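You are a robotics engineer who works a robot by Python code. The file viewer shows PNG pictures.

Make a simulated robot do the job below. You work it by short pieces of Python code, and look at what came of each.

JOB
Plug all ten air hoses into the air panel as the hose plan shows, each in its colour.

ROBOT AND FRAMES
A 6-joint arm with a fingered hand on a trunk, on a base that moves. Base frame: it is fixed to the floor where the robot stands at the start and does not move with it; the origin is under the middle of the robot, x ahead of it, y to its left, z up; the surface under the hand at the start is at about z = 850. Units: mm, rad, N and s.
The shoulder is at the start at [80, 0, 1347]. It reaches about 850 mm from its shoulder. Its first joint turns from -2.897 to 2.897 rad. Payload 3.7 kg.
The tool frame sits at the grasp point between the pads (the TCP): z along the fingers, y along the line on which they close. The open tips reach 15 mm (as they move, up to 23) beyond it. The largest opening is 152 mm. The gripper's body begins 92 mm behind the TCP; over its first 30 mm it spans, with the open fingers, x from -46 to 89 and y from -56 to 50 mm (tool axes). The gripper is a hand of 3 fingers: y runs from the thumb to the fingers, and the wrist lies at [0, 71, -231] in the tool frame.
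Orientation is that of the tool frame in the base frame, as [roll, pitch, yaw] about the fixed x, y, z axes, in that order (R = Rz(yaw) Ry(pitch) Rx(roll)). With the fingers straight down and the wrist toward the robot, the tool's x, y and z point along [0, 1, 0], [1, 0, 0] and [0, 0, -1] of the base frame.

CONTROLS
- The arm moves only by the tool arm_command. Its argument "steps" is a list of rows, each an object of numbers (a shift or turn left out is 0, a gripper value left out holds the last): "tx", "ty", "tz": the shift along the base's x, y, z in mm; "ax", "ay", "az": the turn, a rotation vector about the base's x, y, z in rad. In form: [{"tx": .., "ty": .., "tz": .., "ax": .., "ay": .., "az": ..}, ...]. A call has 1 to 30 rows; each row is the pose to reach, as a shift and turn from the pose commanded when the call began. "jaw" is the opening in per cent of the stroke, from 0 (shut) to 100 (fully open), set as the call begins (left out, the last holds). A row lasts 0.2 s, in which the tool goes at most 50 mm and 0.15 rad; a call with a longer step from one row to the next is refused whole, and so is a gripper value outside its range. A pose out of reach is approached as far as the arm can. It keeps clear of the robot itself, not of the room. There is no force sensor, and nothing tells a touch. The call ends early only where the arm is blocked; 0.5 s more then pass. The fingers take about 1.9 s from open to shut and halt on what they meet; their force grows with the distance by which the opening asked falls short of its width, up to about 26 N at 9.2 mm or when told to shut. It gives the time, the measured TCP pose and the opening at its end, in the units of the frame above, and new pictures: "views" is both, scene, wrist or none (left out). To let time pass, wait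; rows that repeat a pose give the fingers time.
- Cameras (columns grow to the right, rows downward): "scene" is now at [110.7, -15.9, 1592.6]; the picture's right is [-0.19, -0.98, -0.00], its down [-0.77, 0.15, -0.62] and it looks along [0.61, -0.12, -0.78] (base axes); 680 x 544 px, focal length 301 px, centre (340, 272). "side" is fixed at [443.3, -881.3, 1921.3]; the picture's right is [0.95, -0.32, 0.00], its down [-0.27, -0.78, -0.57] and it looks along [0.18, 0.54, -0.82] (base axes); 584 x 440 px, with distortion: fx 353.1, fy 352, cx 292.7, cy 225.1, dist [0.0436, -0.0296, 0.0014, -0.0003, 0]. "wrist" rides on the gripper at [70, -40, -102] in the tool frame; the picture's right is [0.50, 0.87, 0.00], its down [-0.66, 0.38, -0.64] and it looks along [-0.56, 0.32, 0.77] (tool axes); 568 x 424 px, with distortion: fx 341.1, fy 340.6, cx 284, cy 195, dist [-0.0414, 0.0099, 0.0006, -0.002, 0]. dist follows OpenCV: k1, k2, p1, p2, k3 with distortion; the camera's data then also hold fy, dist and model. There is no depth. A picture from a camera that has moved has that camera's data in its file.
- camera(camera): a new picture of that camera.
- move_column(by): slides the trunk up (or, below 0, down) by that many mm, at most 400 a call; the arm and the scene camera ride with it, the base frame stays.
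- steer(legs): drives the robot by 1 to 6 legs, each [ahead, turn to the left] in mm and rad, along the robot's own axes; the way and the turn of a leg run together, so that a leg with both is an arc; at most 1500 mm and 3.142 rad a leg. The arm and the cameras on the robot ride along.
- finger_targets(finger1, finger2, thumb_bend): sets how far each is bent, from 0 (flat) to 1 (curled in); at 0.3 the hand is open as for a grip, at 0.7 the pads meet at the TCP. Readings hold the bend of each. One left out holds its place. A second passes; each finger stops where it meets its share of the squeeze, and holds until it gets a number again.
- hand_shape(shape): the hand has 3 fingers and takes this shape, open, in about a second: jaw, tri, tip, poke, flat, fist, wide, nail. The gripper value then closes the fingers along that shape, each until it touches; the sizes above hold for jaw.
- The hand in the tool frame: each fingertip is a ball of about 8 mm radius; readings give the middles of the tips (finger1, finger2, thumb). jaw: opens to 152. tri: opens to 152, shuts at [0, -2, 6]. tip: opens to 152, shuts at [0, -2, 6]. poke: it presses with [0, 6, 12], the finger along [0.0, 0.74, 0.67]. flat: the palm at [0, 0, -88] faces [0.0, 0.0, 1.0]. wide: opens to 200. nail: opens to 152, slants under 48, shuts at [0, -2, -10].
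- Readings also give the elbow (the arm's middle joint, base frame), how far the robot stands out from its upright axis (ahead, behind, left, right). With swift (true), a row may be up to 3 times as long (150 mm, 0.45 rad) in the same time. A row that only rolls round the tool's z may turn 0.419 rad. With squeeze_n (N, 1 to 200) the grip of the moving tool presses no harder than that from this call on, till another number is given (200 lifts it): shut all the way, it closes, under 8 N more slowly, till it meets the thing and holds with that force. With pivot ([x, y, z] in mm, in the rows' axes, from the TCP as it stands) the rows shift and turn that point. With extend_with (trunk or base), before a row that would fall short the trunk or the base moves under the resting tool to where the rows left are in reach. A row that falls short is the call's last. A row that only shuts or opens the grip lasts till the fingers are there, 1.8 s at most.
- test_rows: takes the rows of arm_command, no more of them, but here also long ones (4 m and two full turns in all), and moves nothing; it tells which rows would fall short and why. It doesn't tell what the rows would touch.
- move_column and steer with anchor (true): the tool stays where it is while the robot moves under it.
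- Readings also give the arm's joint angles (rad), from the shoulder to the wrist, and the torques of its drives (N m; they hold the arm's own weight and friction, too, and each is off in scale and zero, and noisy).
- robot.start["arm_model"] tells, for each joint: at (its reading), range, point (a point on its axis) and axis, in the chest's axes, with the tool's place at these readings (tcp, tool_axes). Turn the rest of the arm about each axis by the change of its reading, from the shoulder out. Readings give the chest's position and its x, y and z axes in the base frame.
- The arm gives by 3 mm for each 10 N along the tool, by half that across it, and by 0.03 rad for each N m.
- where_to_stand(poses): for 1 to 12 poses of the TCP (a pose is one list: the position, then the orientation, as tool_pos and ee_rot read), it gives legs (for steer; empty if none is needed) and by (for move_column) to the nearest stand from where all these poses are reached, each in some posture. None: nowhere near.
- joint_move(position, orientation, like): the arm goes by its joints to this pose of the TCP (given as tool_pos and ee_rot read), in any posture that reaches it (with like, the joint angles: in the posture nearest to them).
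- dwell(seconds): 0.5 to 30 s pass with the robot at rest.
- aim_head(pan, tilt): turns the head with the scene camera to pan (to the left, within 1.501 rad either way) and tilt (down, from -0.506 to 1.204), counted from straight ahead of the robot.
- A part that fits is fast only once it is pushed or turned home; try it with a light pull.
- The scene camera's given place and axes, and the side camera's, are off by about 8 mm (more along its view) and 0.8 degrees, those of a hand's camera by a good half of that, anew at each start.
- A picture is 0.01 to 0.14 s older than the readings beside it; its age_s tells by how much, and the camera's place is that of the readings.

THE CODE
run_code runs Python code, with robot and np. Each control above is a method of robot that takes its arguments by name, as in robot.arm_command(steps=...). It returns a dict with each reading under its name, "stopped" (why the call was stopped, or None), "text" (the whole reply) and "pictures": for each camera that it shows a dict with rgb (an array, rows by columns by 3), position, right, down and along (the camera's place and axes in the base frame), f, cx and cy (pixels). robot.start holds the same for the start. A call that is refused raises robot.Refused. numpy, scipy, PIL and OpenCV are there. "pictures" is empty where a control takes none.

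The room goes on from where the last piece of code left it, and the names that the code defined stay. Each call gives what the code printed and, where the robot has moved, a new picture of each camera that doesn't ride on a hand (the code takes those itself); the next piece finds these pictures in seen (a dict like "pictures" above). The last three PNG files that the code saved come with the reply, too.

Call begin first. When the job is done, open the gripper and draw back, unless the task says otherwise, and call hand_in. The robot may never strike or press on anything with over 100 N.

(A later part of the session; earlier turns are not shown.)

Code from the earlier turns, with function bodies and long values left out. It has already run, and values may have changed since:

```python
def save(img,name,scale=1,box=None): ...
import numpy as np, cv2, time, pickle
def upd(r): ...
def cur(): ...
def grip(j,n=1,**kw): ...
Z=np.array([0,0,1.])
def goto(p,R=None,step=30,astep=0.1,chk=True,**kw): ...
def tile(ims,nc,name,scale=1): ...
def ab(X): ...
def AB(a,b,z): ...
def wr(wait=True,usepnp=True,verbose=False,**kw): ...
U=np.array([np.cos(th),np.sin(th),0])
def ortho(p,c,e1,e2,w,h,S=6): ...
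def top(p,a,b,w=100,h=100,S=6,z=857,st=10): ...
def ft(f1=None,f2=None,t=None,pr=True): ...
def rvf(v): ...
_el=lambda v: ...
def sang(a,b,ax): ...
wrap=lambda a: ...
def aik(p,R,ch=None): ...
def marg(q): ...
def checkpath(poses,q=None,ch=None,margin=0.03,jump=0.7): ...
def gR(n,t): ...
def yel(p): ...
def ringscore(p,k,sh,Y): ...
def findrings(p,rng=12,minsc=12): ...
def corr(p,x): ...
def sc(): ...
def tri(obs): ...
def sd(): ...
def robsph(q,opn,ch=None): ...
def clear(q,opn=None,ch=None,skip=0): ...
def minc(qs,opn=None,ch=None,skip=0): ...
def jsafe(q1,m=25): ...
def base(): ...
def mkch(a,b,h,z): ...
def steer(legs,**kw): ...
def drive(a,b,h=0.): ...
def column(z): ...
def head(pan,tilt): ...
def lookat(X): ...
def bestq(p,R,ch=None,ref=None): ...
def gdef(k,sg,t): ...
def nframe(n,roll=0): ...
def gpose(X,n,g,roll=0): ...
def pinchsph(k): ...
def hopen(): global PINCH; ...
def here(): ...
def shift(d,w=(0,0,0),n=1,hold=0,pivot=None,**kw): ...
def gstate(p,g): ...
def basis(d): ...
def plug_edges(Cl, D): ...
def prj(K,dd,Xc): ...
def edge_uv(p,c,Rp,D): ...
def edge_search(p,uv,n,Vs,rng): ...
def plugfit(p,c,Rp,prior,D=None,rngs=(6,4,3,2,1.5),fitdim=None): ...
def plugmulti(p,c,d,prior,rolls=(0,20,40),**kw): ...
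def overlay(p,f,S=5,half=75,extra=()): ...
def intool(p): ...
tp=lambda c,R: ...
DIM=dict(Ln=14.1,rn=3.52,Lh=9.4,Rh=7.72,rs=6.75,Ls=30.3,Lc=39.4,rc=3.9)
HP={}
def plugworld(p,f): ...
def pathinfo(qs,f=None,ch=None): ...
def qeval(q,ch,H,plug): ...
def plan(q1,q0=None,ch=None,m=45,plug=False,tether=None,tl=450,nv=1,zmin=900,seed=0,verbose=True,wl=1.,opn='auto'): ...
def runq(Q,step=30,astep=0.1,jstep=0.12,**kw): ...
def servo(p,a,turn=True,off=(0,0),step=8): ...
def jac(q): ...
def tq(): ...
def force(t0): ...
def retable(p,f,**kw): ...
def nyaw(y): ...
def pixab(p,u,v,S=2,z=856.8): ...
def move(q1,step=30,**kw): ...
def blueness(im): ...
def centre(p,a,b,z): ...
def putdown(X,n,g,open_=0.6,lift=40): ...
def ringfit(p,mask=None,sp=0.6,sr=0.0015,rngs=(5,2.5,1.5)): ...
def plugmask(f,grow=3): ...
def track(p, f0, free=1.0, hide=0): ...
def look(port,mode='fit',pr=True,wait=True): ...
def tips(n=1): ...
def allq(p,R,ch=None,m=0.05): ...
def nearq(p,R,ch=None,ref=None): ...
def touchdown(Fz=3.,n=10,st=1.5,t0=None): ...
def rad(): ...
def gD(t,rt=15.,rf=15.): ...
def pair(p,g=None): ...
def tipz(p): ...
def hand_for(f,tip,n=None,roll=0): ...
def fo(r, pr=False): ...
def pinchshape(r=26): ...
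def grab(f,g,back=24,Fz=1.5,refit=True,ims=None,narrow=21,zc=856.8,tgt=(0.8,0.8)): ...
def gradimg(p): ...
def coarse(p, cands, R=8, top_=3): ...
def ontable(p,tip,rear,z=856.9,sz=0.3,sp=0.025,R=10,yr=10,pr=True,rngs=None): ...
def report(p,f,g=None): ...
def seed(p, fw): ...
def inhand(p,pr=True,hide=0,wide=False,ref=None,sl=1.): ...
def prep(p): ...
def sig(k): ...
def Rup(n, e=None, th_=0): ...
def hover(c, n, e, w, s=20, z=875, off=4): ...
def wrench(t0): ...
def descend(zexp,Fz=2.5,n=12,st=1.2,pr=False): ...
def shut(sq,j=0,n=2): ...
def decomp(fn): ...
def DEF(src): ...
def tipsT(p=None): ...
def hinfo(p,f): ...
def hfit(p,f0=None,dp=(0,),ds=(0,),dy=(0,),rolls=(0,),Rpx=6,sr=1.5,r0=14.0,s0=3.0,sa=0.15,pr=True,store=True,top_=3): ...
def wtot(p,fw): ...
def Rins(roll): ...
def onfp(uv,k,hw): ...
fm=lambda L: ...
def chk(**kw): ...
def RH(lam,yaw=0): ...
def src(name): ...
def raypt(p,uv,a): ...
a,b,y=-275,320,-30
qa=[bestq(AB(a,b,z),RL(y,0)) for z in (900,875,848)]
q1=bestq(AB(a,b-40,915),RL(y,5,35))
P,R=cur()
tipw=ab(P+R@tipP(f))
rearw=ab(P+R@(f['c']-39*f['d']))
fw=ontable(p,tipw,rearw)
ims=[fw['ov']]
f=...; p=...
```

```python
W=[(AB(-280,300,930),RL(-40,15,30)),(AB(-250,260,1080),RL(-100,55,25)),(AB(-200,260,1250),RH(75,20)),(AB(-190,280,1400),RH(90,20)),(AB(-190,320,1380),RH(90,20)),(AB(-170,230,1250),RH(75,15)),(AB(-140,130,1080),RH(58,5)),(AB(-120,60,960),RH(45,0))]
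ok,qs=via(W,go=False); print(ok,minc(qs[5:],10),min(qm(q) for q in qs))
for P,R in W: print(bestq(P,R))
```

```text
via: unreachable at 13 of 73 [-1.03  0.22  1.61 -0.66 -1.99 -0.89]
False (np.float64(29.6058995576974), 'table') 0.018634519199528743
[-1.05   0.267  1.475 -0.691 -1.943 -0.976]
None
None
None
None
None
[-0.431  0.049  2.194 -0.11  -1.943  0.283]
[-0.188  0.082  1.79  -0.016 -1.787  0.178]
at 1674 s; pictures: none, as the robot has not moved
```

```python
for a in (-630,-720,-800,-880):
    ch=mkch(a,0,0,1468); yaw=np.degrees(np.arctan2(300,-190-a-80))
    for z in (1100,1250,1400):
        print(a,z,[ (lam,round(qm(q),2)) for lam in (50,60,70,80,90,100,110,120,130) for q in [bestq(AB(-190,300,z),RH(lam,yaw),ch)] if q is not None])
```

```text
-630 1100 [(60, np.float64(0.09)), (70, np.float64(0.36)), (80, np.float64(0.27)), (90, np.float64(0.19)), (100, np.float64(0.16)), (110, np.float64(0.13)), (120, np.float64(-0.2))]
-630 1250 [(90, np.float64(0.11)), (100, np.float64(0.18)), (110, np.float64(0.22)), (120, np.float64(0.2)), (130, np.float64(0.05))]
-630 1400 [(120, np.float64(0.05)), (130, np.float64(0.17))]
-720 1100 [(60, np.float64(0.18)), (70, np.float64(0.42)), (80, np.float64(0.47)), (90, np.float64(0.4)), (100, np.float64(0.37)), (110, np.float64(0.13))]
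-720 1250 [(80, np.float64(0.15)), (90, np.float64(0.37)), (100, np.float64(0.42)), (110, np.float64(0.43)), (120, np.float64(0.37)), (130, np.float64(0.03))]
-720 1400 [(100, np.float64(0.19)), (110, np.float64(0.23)), (120, np.float64(0.31)), (130, np.float64(0.42))]
-800 1100 [(50, np.float64(0.13)), (60, np.float64(0.31)), (70, np.float64(0.53)), (80, np.float64(0.67)), (90, np.float64(0.6)), (100, np.float64(0.41)), (110, np.float64(0.07))]
-800 1250 [(70, np.float64(0.05)), (80, np.float64(0.28)), (90, np.float64(0.55)), (100, np.float64(0.67)), (110, np.float64(0.62)), (120, np.float64(0.3)), (130, np.float64(-0.04))]
-800 1400 [(90, np.float64(0.09)), (100, np.float64(0.36)), (110, np.float64(0.51)), (120, np.float64(0.58)), (130, np.float64(0.49))]
-880 1100 [(50, np.float64(0.28)), (60, np.float64(0.4)), (70, np.float64(0.46)), (80, np.float64(0.48)), (90, np.float64(0.45)), (100, np.float64(0.28)), (110, np.float64(-0.09))]
-880 1250 [(60, np.float64(0.1)), (70, np.float64(0.25)), (80, np.float64(0.45)), (90, np.float64(0.69)), (100, np.float64(0.67)), (110, np.float64(0.51)), (120, np.float64(0.18)), (130, np.float64(-0.18))]
-880 1400 [(80, np.float64(0.1)), (90, np.float64(0.3)), (100, np.float64(0.55)), (110, np.float64(0.77)), (120, np.float64(0.67)), (130, np.float64(0.34))]
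at 1674 s; pictures: none, as the robot has not moved
```

```python
via([(AB(-280,300,900),RL(-30,10,30)),(AB(-260,270,960),RL(-70,35,30)),(AB(-230,260,1050),RL(-115,65,30))])
toa(-790,anchor=True)
W=[(AB(-200,260,1200),RH(85,25)),(AB(-200,290,1400),RH(100,28))]
ok,qs=via(W,go=False); print(ok,minc(qs,10),min(qm(q) for q in qs))
via(W,step=18); upd(robot.dwell(seconds=1.5))
```

```text
True (np.float64(182.4421263121252), 'panel') 0.2852513971041626
at 1691 s; pictures: scene, side
```

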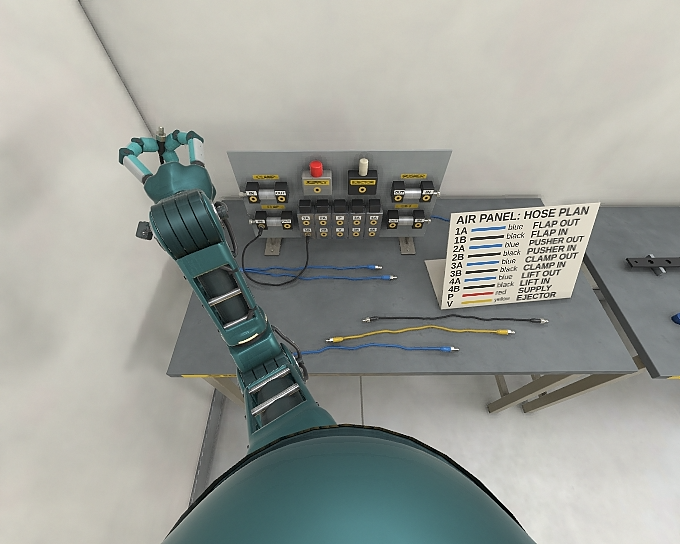

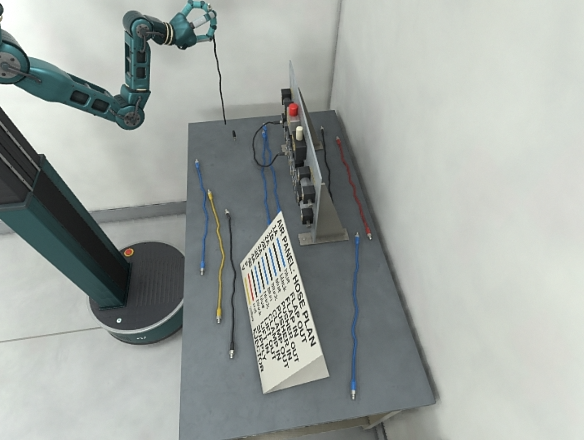

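```python
ims=[]
for i in range(3):
    s=sd(); ims.append(s['rgb'][85:165,195:275].repeat(6,0).repeat(6,1)); upd(robot.dwell(seconds=0.7))
tile(ims,3,'d.png',1)
p=wr(usepnp=False); save(p['rgb'],'w.png',1.5)
```

```text
at 1697 s; pictures: scene, side, d.png, w.png
```

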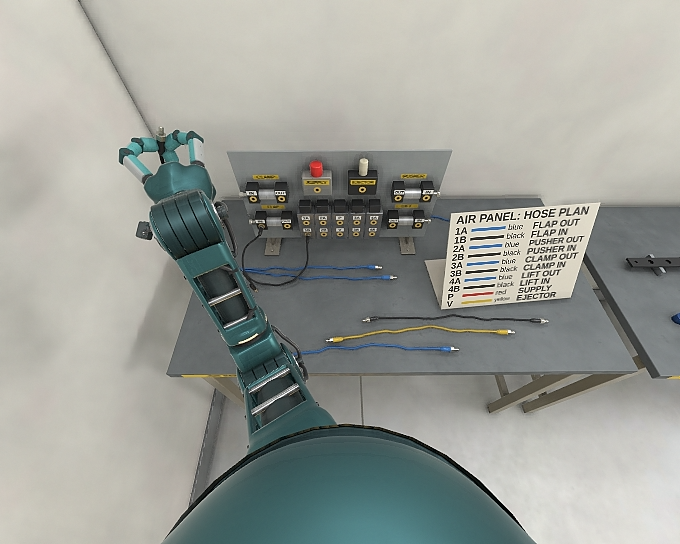

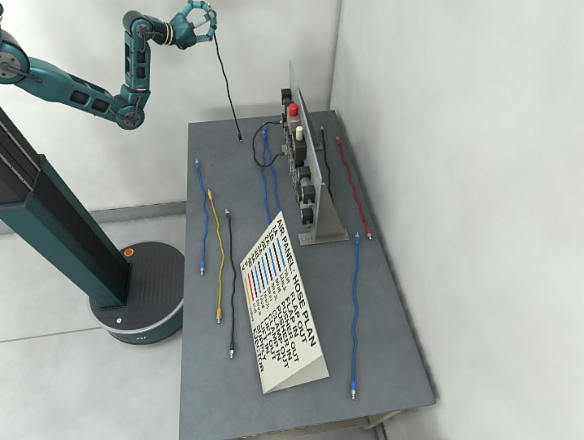

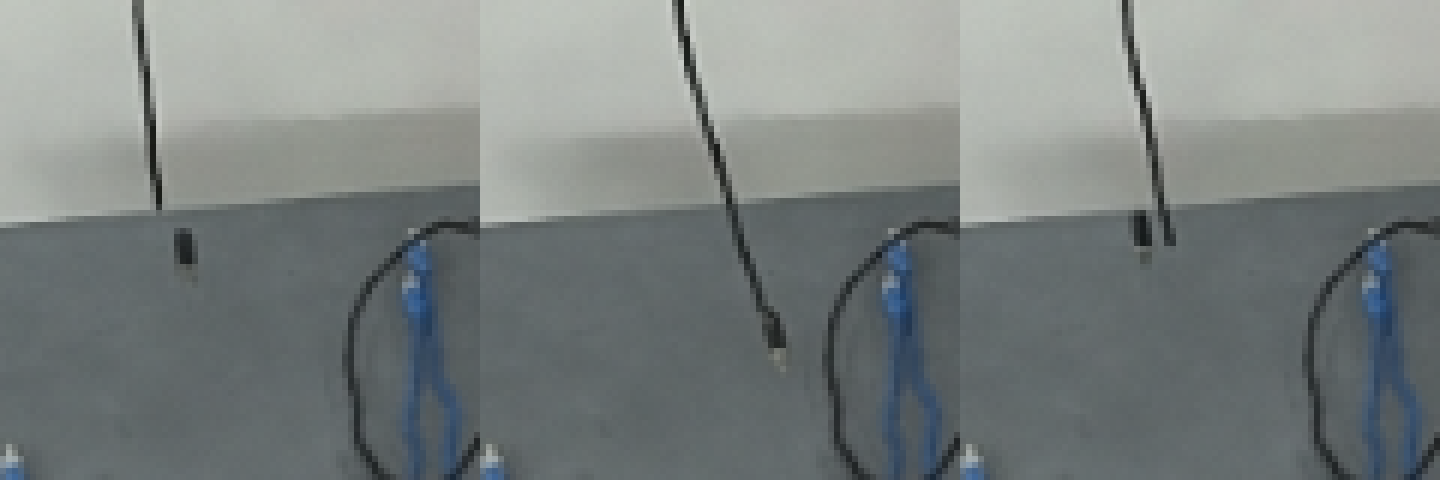

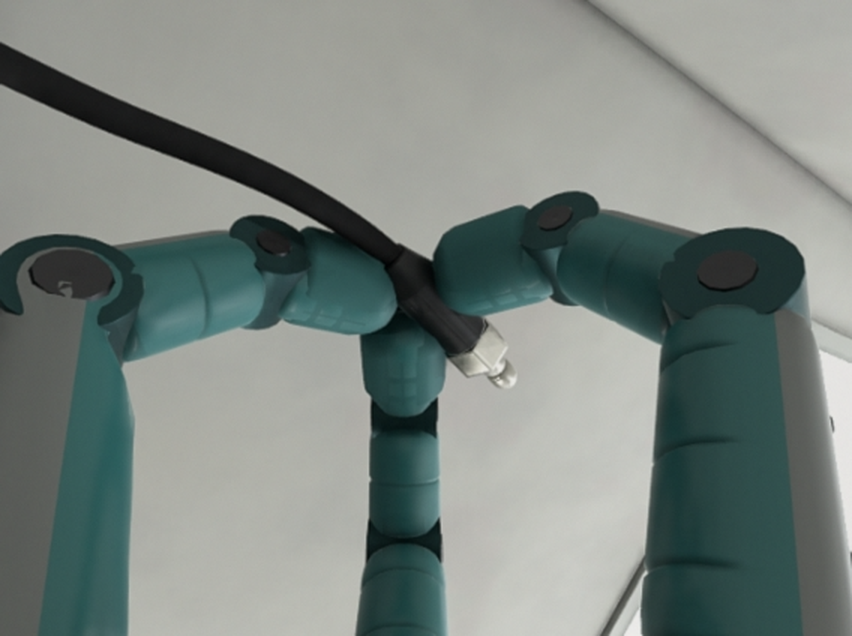

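```python
via([(AB(-215,320,1365),RH(97,28))],step=8); upd(robot.dwell(seconds=1.5))
via([(AB(-205,280,1335),RH(95,26)),(AB(-185,200,1270),RH(88,20)),(AB(-170,100,1150),RH(70,10)),(AB(-170,50,1030),RH(55,0))],step=14)
toa(-620,anchor=True)
via([(AB(-110,45,950),RH(45,0))],step=12)
s=sc(); save(top(s,-180,100,800,480,1.7,z=855,st=50),'s.png',1)
p=wr(usepnp=False); save(p['rgb'],'w.png',1.5)
```

```text
at 1717 s; pictures: scene, side, s.png, w.png
```

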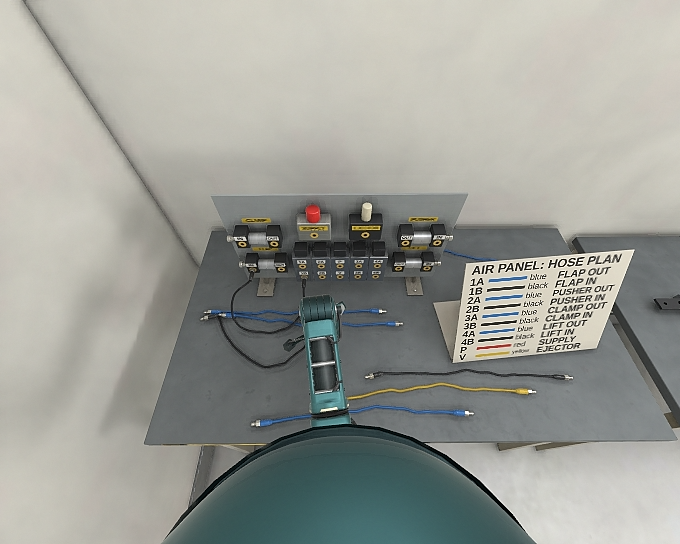

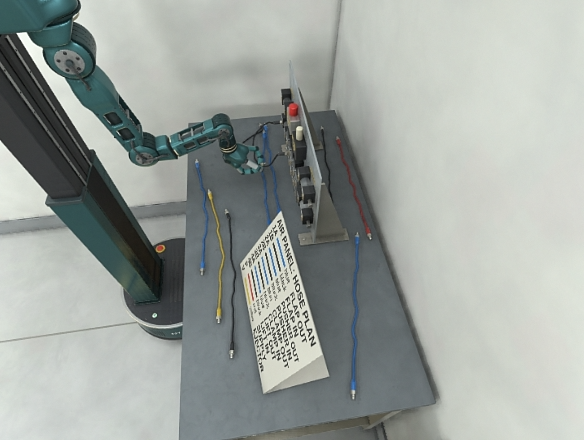

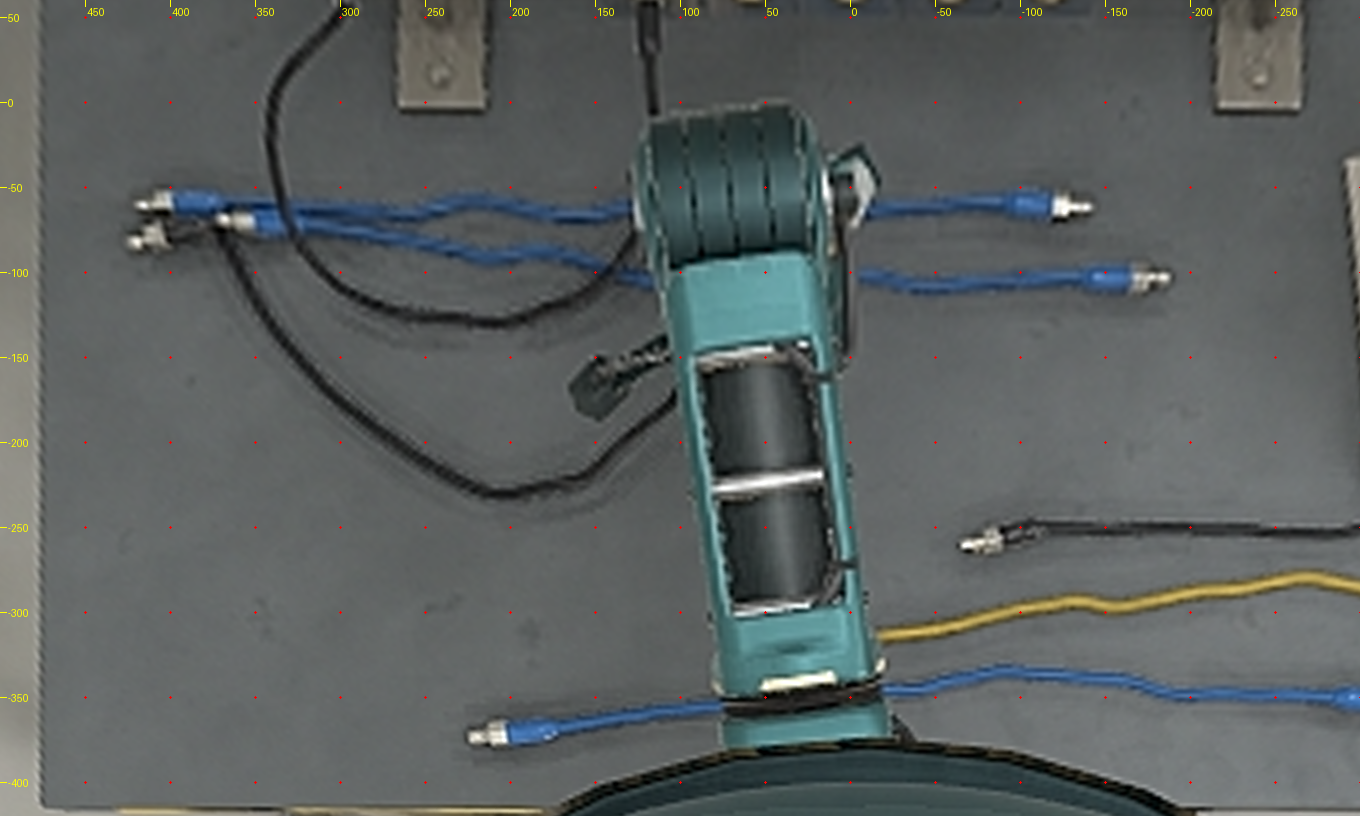

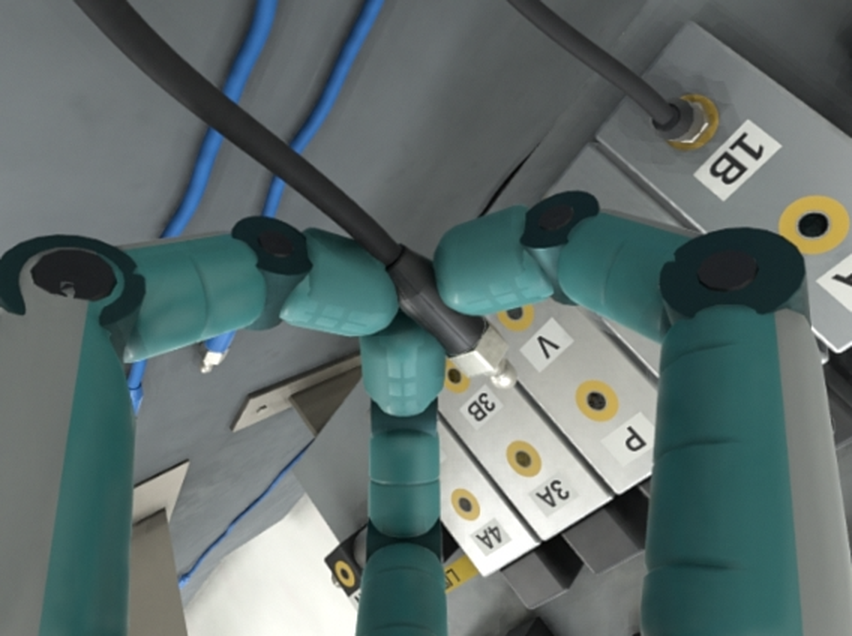

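```python
DEF('''
def segd(P0,P1,Q0,Q1):
    t=np.linspace(0,1,12)[:,None]; A=P0+(P1-P0)*t; B=Q0+(Q1-Q0)*t
    return np.linalg.norm(A[:,None]-B[None],axis=2).min()
def plugclr(P,R,T=None,skip=()):
    T=tipsT() if T is None else T; J=fjoints(T); best=(1e9,None)
    X=[P+R@(FD[k]*r+EZ_*z) for k,r,z,_,_ in J]
    segs=[(X[4*k+i],X[4*k+i+1],(8.5,9.5,11)[i],'f%d.%d'%(k,i)) for k in range(3) for i in range(3)]
    segs+=[(P+R@np.array([0,0,-110.]),P+R@np.array([0,0,-150.]),52,'body'),(P+R@np.array([35,-20,-118.]),P+R@np.array([72,-42,-112.]),17,'cam')]
    for k in DONE:
        if k in skip: continue
        for A,B,r,nm in segs:
            d=segd(A,B,PORT[k],PORT[k]-38*U)-r-7.5
            if d<best[0]: best=(round(d,1),k,nm)
    return best
def plan_entry(port,roll=0,lam0=42,lam1=52,pr=True):
    f=HP['f']; RO=rv(U*np.radians(roll)); g=repiv(f,lam1); out={}
    def ent(y): R=RO@Rpin(f,lam0,y); return PORT[port]+0.5*U-R@tipT(f),R
    def fin(y): R=RO@Rpin(f,lam1,y); return PORT[port]+14*U-R@tipP(g)-(R@g['d']-U)*(-f['s']-14),R
    ys=sorted(np.arange(-12,12.1,1),key=lambda y:abs(y+f['sd']))
    y0=next((y for y in ys if handa(*ent(y))<-3.5),min(ys,key=lambda y:handa(*ent(y))))
    ys=sorted(np.arange(-12,12.1,1),key=lambda y:abs(y+0.3*f['sd']))
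    y1=next((y for y in ys if handa(*fin(y))<-4),min(ys,key=lambda y:handa(*fin(y))))
    E=dict(port=port,RO=RO,ent=ent(y0),fin=fin(y1),lam1=lam1)
    if pr:
        for nm,y in (('ent',y0),('fin',y1)):
            q=bestq(*E[nm]); print(nm,'yaw',y,'handa %.1f'%handa(*E[nm]),'plugs',plugclr(*E[nm]),'qm',None if q is None else round(qm(q),2),None if q is None else {k:round(v) for k,v in clear(q,30,None).items() if v<25 and k not in('panel','plate')})
    HP['E']=E; return E
def ballw(p,f,bias=1.2):
    B=p['tp']+p['tR']@tipT(f); v=p['position']-B; return B+bias*v/np.linalg.norm(v)
def aimlook(port,refit=True,wide=0,pr=True):
    p=wr(usepnp=False); f=HP['f']
    if refit: f=pfit(p,f,wide,pr=False,s0=2,sa=0.08)
    ringfit(p,plugmask(f)); p['e']=ab(ballw(p,f))-ab(PORT[port]); dw=p['tR']@f['d']; p['dw']=dw; p['sc']=f.get('score',0)
    if pr: print('  ball',p['e'].round(1),'yaw %.1f pitch %.1f phi %.1f score %.2f'%(np.degrees(np.arcsin(dw@V)),np.degrees(np.arcsin(dw[2])),f['phi'],p['sc']),'rings',p.get('nr'))
    p['w']=ballview(p,port,S=3,half=60); return p
def aim():
    E=HP['E']; port=E['port']; (P0,R0),(P1,R1)=E['ent'],E['fin']
    goto(P1-45*U,R1,step=12,astep=0.06); goto(P1-27*U,R1,step=8,hold=1); upd(robot.dwell(seconds=0.5)); E['tb']=tq()
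    goto(P0-22*U,R0,step=8,astep=0.05); goto(P0-9*U,R0,step=6,hold=1)
    p=aimlook(port,wide=1); e=p['e']; shift((-5-e[0])*U-e[1]*V-e[2]*Z,n=2,hold=2)
    p=aimlook(port); e=p['e']
    if np.abs(e[1:]).max()>0.6: shift(-e[1]*V-e[2]*Z,hold=2); p=aimlook(port)
    E['ta']=tq(); return p
''')
p,f=topinch(); E=plan_entry('2B',roll=25); save(f['ov'],'w.png',1)
```

```text
opening 9.0 [[15.9, 9.1, -10.3], [-7.8, 4.4, -12.3], [0.5, -9.2, -11.2]]
{'thumb_bend': 0.42} bend [0.71, 0.74, 0.38] tips [[15.4, 9.1, -8.5], [-8.6, 4.7, -11.1], [0.2, -53.0, 1.2]] open 49.5
pinch: phi 0.3 side -5.1 s 21.6 out 3.1 ox -0.9 gap 24.5 score 0.57
ent yaw 3.0 handa -3.9 plugs (np.float64(4.1), '1B', 'f0.1') qm 0.41 {}
fin yaw 2.0 handa -5.8 plugs (np.float64(23.1), '1B', 'f0.0') qm 0.52 {}
at 1719 s; pictures: scene, side, w.png
```

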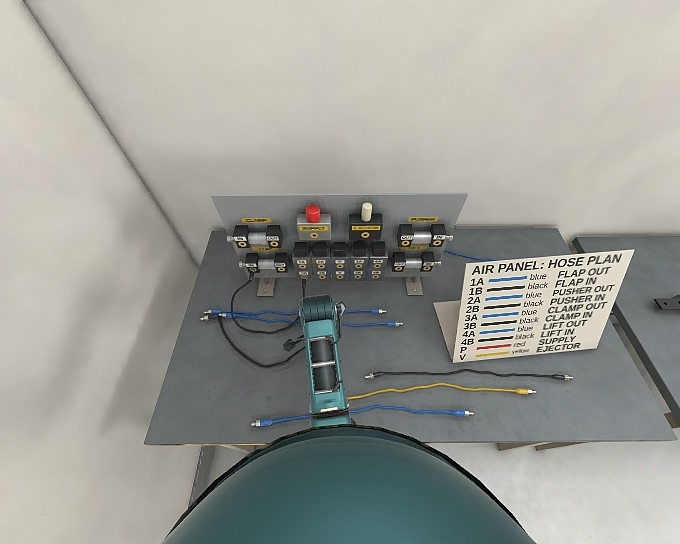

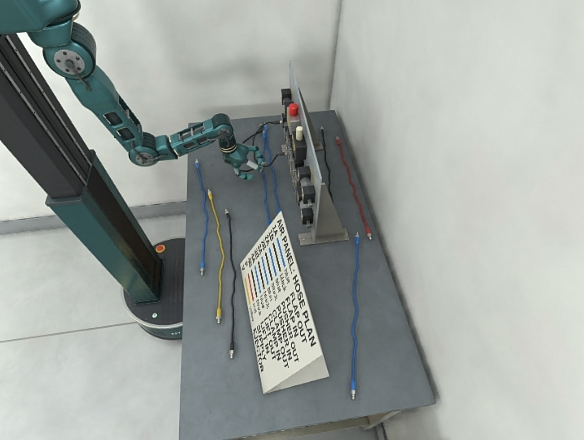

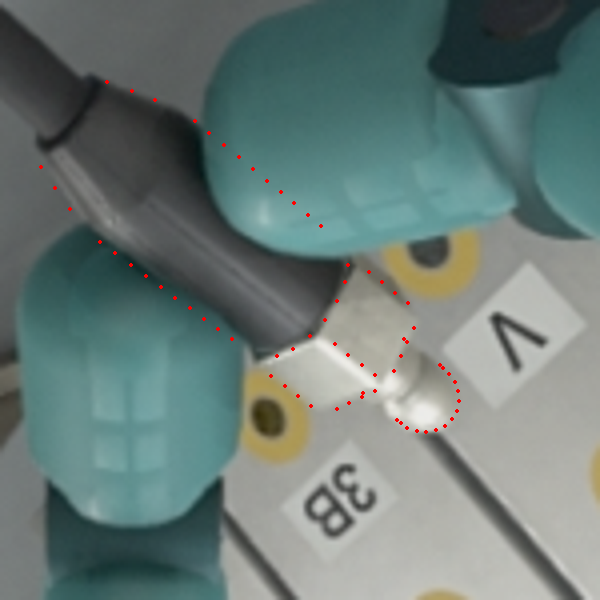

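```python
f0=HP['f']
for rs,rc in ((6.75,3.9),(6.4,3.7),(6.1,3.6),(5.8,3.5)):
    DIM['rs']=rs; DIM['rc']=rc; g=pfit(p,f0,1,store=False); print('   ',rs,g['sg'])
DIM['rs']=6.75; DIM['rc']=3.9; HP['f']=f0
p=aim(); save(p['w'],'w.png',2); save(p['rgb'],'f.png',1.5)
```

```text
pinch: phi 0.3 side -5.1 s 21.7 out 3.3 ox -0.9 gap 24.5 score 0.57
    6.75 [0.63, 0.52, 0.66, 0.47]
pinch: phi 0.9 side -5.6 s 21.3 out 2.5 ox -0.5 gap 24.5 score 0.61
    6.4 [0.64, 0.49, 0.76, 0.71]
pinch: phi 1.6 side -6.2 s 21.1 out 1.9 ox -0.1 gap 24.5 score 0.57
    6.1 [0.65, 0.45, 0.72, 0.62]
pinch: phi 2.4 side -6.7 s 20.6 out 1.0 ox 0.4 gap 24.5 score 0.57
    5.8 [0.66, 0.44, 0.71, 0.56]
  ball [-9.4  2.2  0.5] yaw -18.5 pitch 35.4 phi 0.4 score 0.77 rings 89
  ball [-5.1  0.6  0.2] yaw -17.5 pitch 35.5 phi 0.8 score 0.77 rings 94
  ball [-5.2 -0.3  0.1] yaw -17.1 pitch 35.2 phi 1.4 score 0.78 rings 94
at 1728 s; pictures: scene, side, w.png, f.png
```

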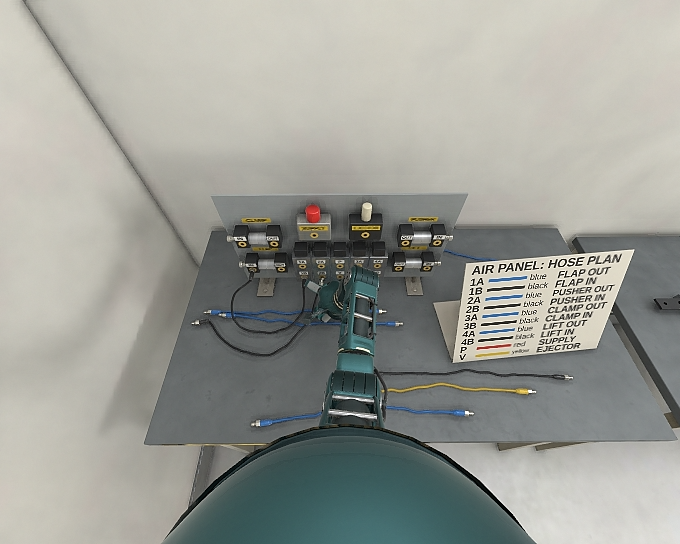

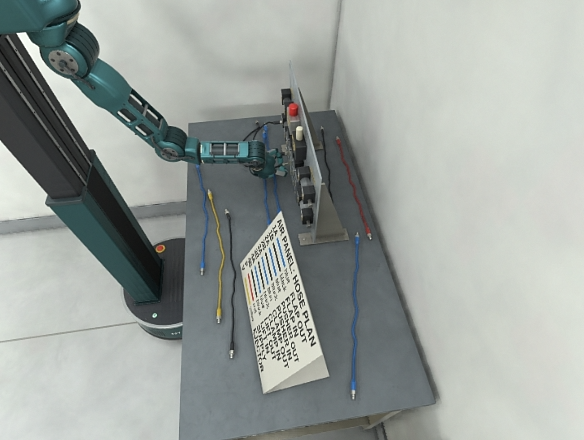

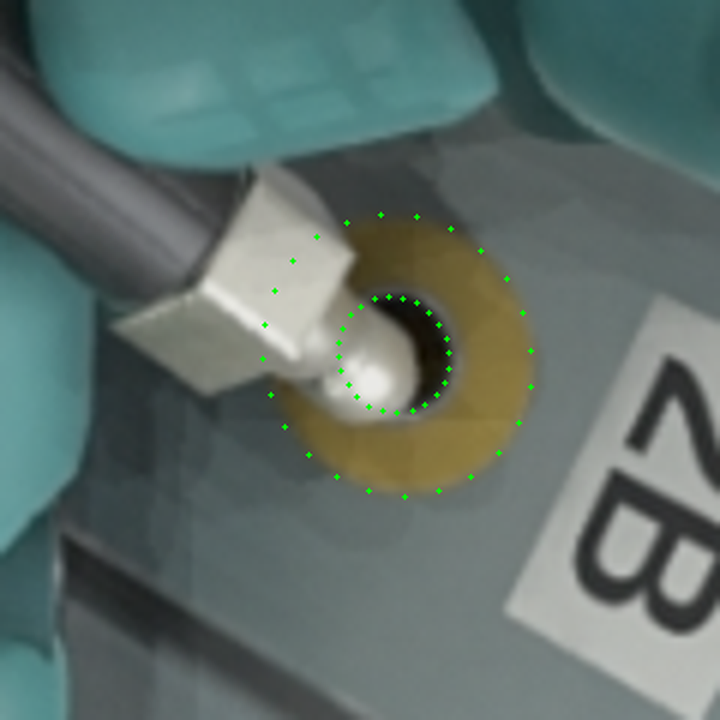

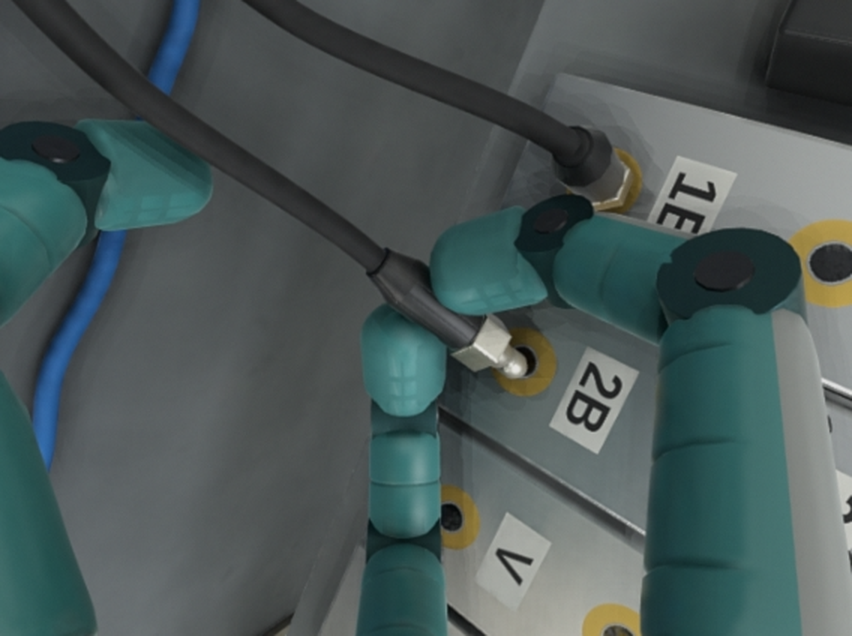

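```python
DIM['rs']=6.4; DIM['rc']=3.7
DEF('''
def ballw(p,f,bias=0.6):
    B=p['tp']+p['tR']@tipT(f); v=p['position']-B; return B+bias*v/np.linalg.norm(v)
def pan(v): return np.array([v@U,v@V,v[2]])
def feed():
    E=HP['E']; port=E['port']; ims=[]
    for i in range(8):
        shift((2.0 if i==0 else 1.5)*U,hold=2); p=aimlook(port,pr=False); F=force(E['ta']); ims.append(p['w'])
        print('  feed',p['e'].round(1),'F',F.round(1),'phi %.1f sd %.1f'%(HP['f']['phi'],HP['f']['sd']))
        if F[0]>2.2 or p['e'][0]>3: break
    E['in']=p['e'][0]>-1.5 and np.abs(p['e'][1:]).max()<3.2; E['p']=p
    return ims
def arc(n=8,Ft=4.0):
    E=HP['E']; port=E['port']; f=HP['f']; p=E['p']; d0=p['dw']; L=f['s']+10.6; ims=[]
    w=logR(E['fin'][1]@E['ent'][1].T); th0=np.degrees(np.arccos(d0@U))
    ex=lambda th:np.interp(th,[0,10,20,30,45],[2.0,1.2,0.6,0.3,0])
    pos=lambda t:ex(th0*(1-t))*U-L*slerp(d0,U,t); corr=0; g=f['c']-f['s']*f['d']
    for i in range(n):
        t=(i+1)/n; d=slerp(d0,U,t)
        turn(w/n,g,n=1,hold=2,d=pos(t)-pos(i/n)+corr*d)
        p=wr(usepnp=False); HP['f']=repiv(f,f['phi']+(E['lam1']-f['phi'])*t); ringfit(p,plugmask(HP['f']))
        F=force(E['ta']*(1-t)+E['tb']*t); Fa=F@pan(d); T=tipsT(p)
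        e=ab(p['tp']+p['tR']@T[:2].mean(0))-ab(PORT[port]); corr=float(np.clip((Ft-Fa)*0.35,-1,1))
        print('  arc',e.round(1),'|%.1f|'%np.linalg.norm(e),'F',F.round(1),'gap %.1f'%np.linalg.norm(T[0]-T[1]))
        ims.append(ballview(p,port,S=3,half=60))
    return ims
def press(Fmax=23,n=16,step=2.4,o=1.8):
    E=HP['E']; port=E['port']; t0=E['tb']; tgt=pan(E['RO']@Z*o)[1:]; ims=[]; p=pstat(port,t0,3); prev=p; click=0
    for i in range(n):
        lat=np.clip(-0.5*(p['e'][1:]-tgt)-0.12*p['Fw'][1:],-1.2,1.2)
        shift(step*U+lat[0]*V+lat[1]*Z,hold=2); p=pstat(port,t0,3); ims.append(p['w'])
        if prev['Fw'][0]>13 and p['Fw'][0]<prev['Fw'][0]+0.5 and p['e'][0]-prev['e'][0]>1.8: click=i+1; print('  click')
        prev=p
        if p['Fw'][0]>Fmax or (click and (i+1>=click+1)) or handa(p['tp'],p['tR'])>-1: break
        if p['dep']<4 and p['Fw'][0]>12: print('  not in the hole'); break
    E['p']=p; E['click']=click; print('handa %.1f'%handa(p['tp'],p['tR']))
    return ims
def letgo():
    E=HP['E']; port=E['port']; up=E['RO']@Z
    for i in range(4):
        F=force(E['tb'])
        if F[0]<3: break
        shift(-(F[0]-1.5)*0.62*U-0.3*F[1]*V-0.3*F[2]*Z,n=3,hold=2)
    ft(f1=0.6,f2=0.6,pr=False)
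    shift(-10*U+22*up,n=4,hold=1)
    p=wr(usepnp=False); ringfit(p,None); fs=seatfit(p,port); E['fs']=fs
    return p,fs
''')
ims=feed()[-2:]
if HP['E']['in']:
    ims+=arc()[1::2]; im2=press(); ims+=[i_[:360,:360] for i_ in im2[-3:]]
tile(ims,3,'w.png',1)
```

```text
feed [-1.7 -0.7 -0.5] F [ 0.1  0.  -0.1] phi 1.6 sd -4.3
  feed [-0.  -0.8 -0.8] F [ 0.2 -0.1  0.1] phi 1.6 sd -4.4
  feed [ 1.2 -0.9 -1.1] F [-0. -0.  0.] phi 1.6 sd -4.4
  feed [ 3.1 -1.1 -0.8] F [ 0.2 -0.4 -0. ] phi 1.1 sd -4.6
  arc [-25.7   7.4 -14.8] |30.5| F [ 1.4 -1.   0.9] gap 24.5
  arc [-27.6   6.4 -12.7] |31.0| F [ 2.7 -1.7  2.3] gap 24.5
  arc [-27.7   5.1 -10.2] |30.0| F [ 0.1  0.  -0.1] gap 24.5
  arc [-27.9   4.1  -7.4] |29.1| F [ 0.  -0.2  0.4] gap 24.5
  arc [-27.9   2.   -5. ] |28.4| F [ 0.  -0.1  0.4] gap 24.5
  arc [-27.6   1.   -2.7] |27.7| F [ 0.2 -0.   0.4] gap 24.5
  arc [-26.6  -1.   -0. ] |26.6| F [0.5 0.2 0.1] gap 24.5
  arc [-24.6  -2.1   2.9] |24.9| F [ 1.1 -0.   0.1] gap 24.5
pinch [-24.3  -2.2   2.8] dep 12.1 F [ 1.  -0.1  0.4] gap 24.5
pinch [-22.9  -2.1   1.9] dep 13.5 F [ 1.2 -0.4  0.6] gap 24.5
pinch [-20.1  -0.6   1.9] dep 16.3 F [ 2.1 -0.3  0.8] gap 23.3
pinch [-18.4  -0.5   2.1] dep 18.0 F [ 2.7 -0.5  1.3] gap 23.3
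pinch [-17.4  -0.6   1.3] dep 19.0 F [ 5.1 -0.3  0.4] gap 23.3
handa -0.8
at 1748 s; pictures: scene, side, w.png
```

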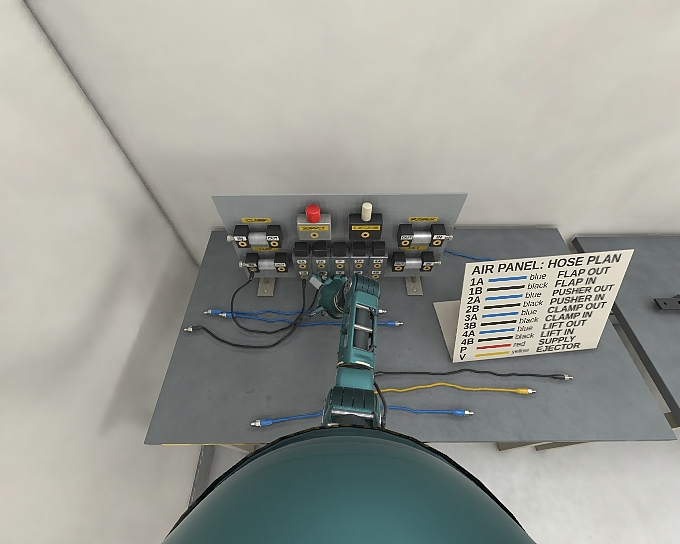

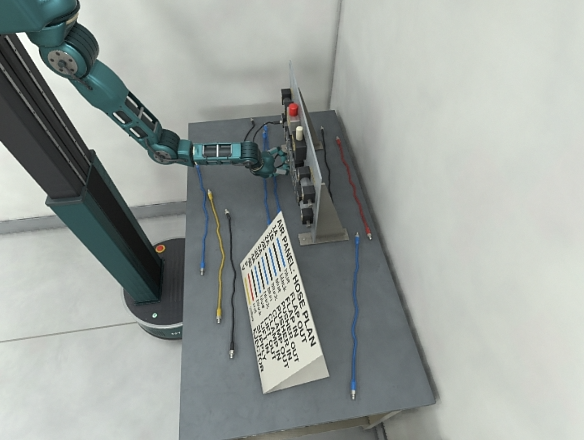

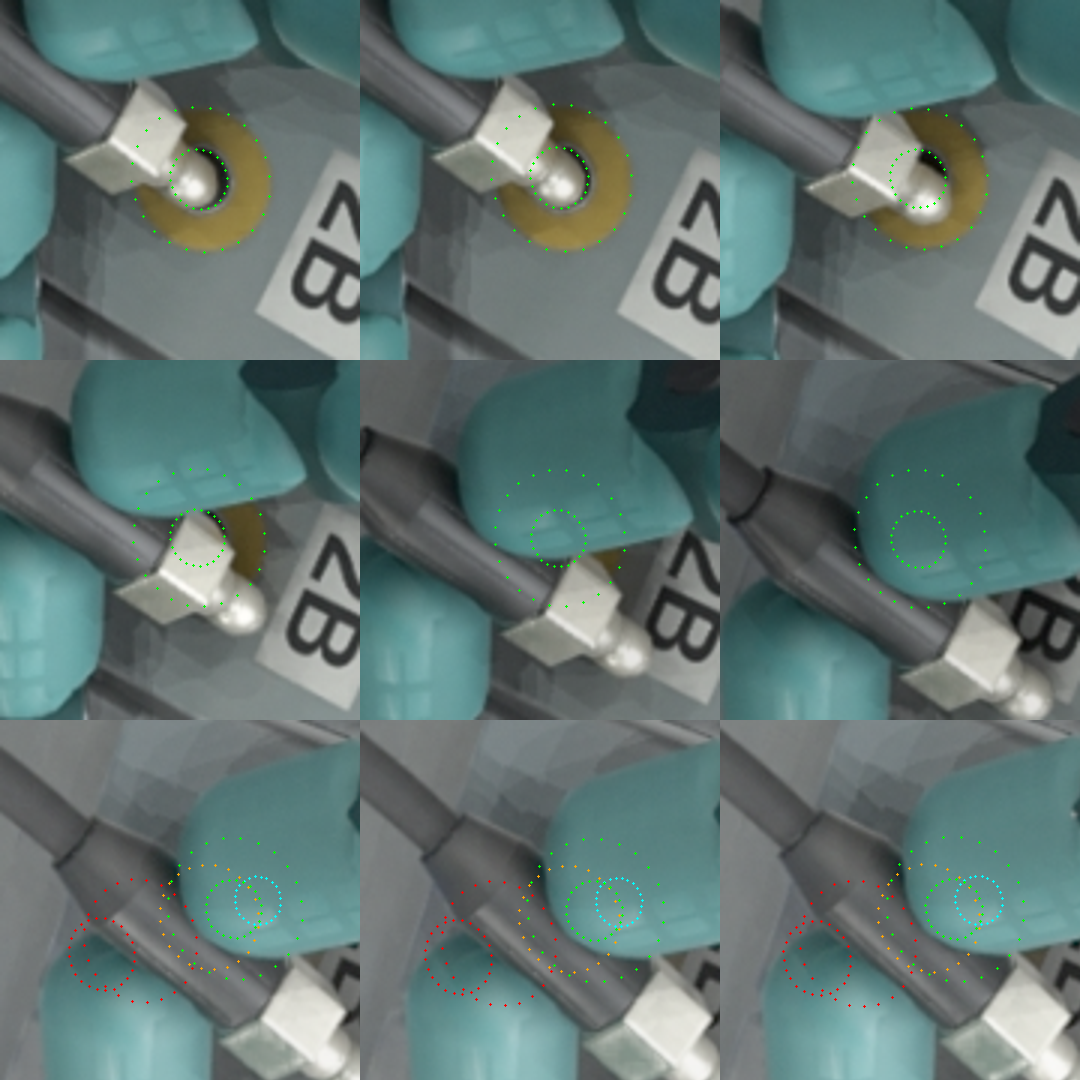

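```python
DEF('''
def feed(Fc=2.6):
    E=HP['E']; port=E['port']; ims=[]
    for i in range(10):
        shift((3.0 if i==0 else 1.5 if i<3 else 1.2)*U,hold=2); p=aimlook(port,pr=False); F=force(E['ta']); ims.append(p['w'])
        print('  feed',p['e'].round(1),'F',F.round(1),'phi %.1f sd %.1f'%(HP['f']['phi'],HP['f']['sd']))
        if F[0]>Fc or p['e'][0]>7: break
    E['in']=p['e'][0]>-1.2 and np.abs(p['e'][1:]).max()<3.5 and F[0]>Fc; E['p']=p
    return ims
def arc(n=8,Ft=4.5):
    E=HP['E']; port=E['port']; f=HP['f']; p=E['p']; d0=p['dw']; L=f['s']+10.6; ims=[]; E['ok']=True
    w=logR(E['fin'][1]@E['ent'][1].T); th0=np.degrees(np.arccos(d0@U))
    ex=lambda th:np.interp(th,[0,10,20,30,45],[2.0,1.2,0.6,0.3,0])
    pos=lambda t:ex(th0*(1-t))*U-L*slerp(d0,U,t); corr=0.6; g=f['c']-f['s']*f['d']
    for i in range(n):
        t=(i+1)/n; d=slerp(d0,U,t)
        turn(w/n,g,n=1,hold=2,d=pos(t)-pos(i/n)+corr*U)
        p=wr(usepnp=False); HP['f']=repiv(f,f['phi']+(E['lam1']-f['phi'])*t); ringfit(p,plugmask(HP['f']))
        F=force(E['ta']*(1-t)+E['tb']*t); Fa=F@pan(d); T=tipsT(p)
        e=ab(p['tp']+p['tR']@T[:2].mean(0))-ab(PORT[port]); corr=float(np.clip((Ft-Fa)*0.35,-1,1))
        print('  arc',e.round(1),'|%.1f|'%np.linalg.norm(e),'F',F.round(1),'gap %.1f'%np.linalg.norm(T[0]-T[1]))
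        ims.append(ballview(p,port,S=3,half=60))
        if Fa<1.0 and t<0.7: print('  ball lost'); E['ok']=False; HP['f']=f; break
    return ims
''')
shift(-25*U,n=4); p=wr(usepnp=False); f=pfit(p,f0,2)
E=plan_entry('2B',roll=25); p=aim(); ims=feed()
tile(ims[-3:],3,'w.png',1.2)
```

```text
pinch: phi -3.3 side -2.0 s 21.7 out 3.3 ox -1.1 gap 23.3 score 0.75
ent yaw 2.0 handa -3.8 plugs (np.float64(3.4), '1B', 'f0.1') qm 0.41 {}
fin yaw 1.0 handa -7.1 plugs (np.float64(22.9), '1B', 'f0.1') qm 0.53 {}
  ball [-10.8   0.8   0.6] yaw -18.6 pitch 40.1 phi -3.7 score 0.79 rings 92
  ball [-4.6 -0.5  0. ] yaw -18.7 pitch 40.0 phi -3.7 score 0.80 rings 90
  feed [-2.1 -0.4 -0.2] F [ 0.4  0.3 -0. ] phi -3.5 sd -2.5
  feed [-0.5 -0.4  0.4] F [-0.1 -0.3  0.5] phi -3.0 sd -2.9
  feed [ 1.4 -0.6 -0.3] F [ 0.1 -0.2  0.4] phi -2.5 sd -3.2
  feed [ 3.1 -0.8 -0.7] F [-0.1 -0.3  0.6] phi -2.2 sd -3.4
  feed [ 3.  -0.9 -0.6] F [ 1.  -0.4  0.9] phi -2.6 sd -3.8
  feed [ 1.7 -0.2  0.5] F [ 2.9 -0.6  1.7] phi -6.3 sd -2.2
at 1765 s; pictures: scene, side, w.png
```

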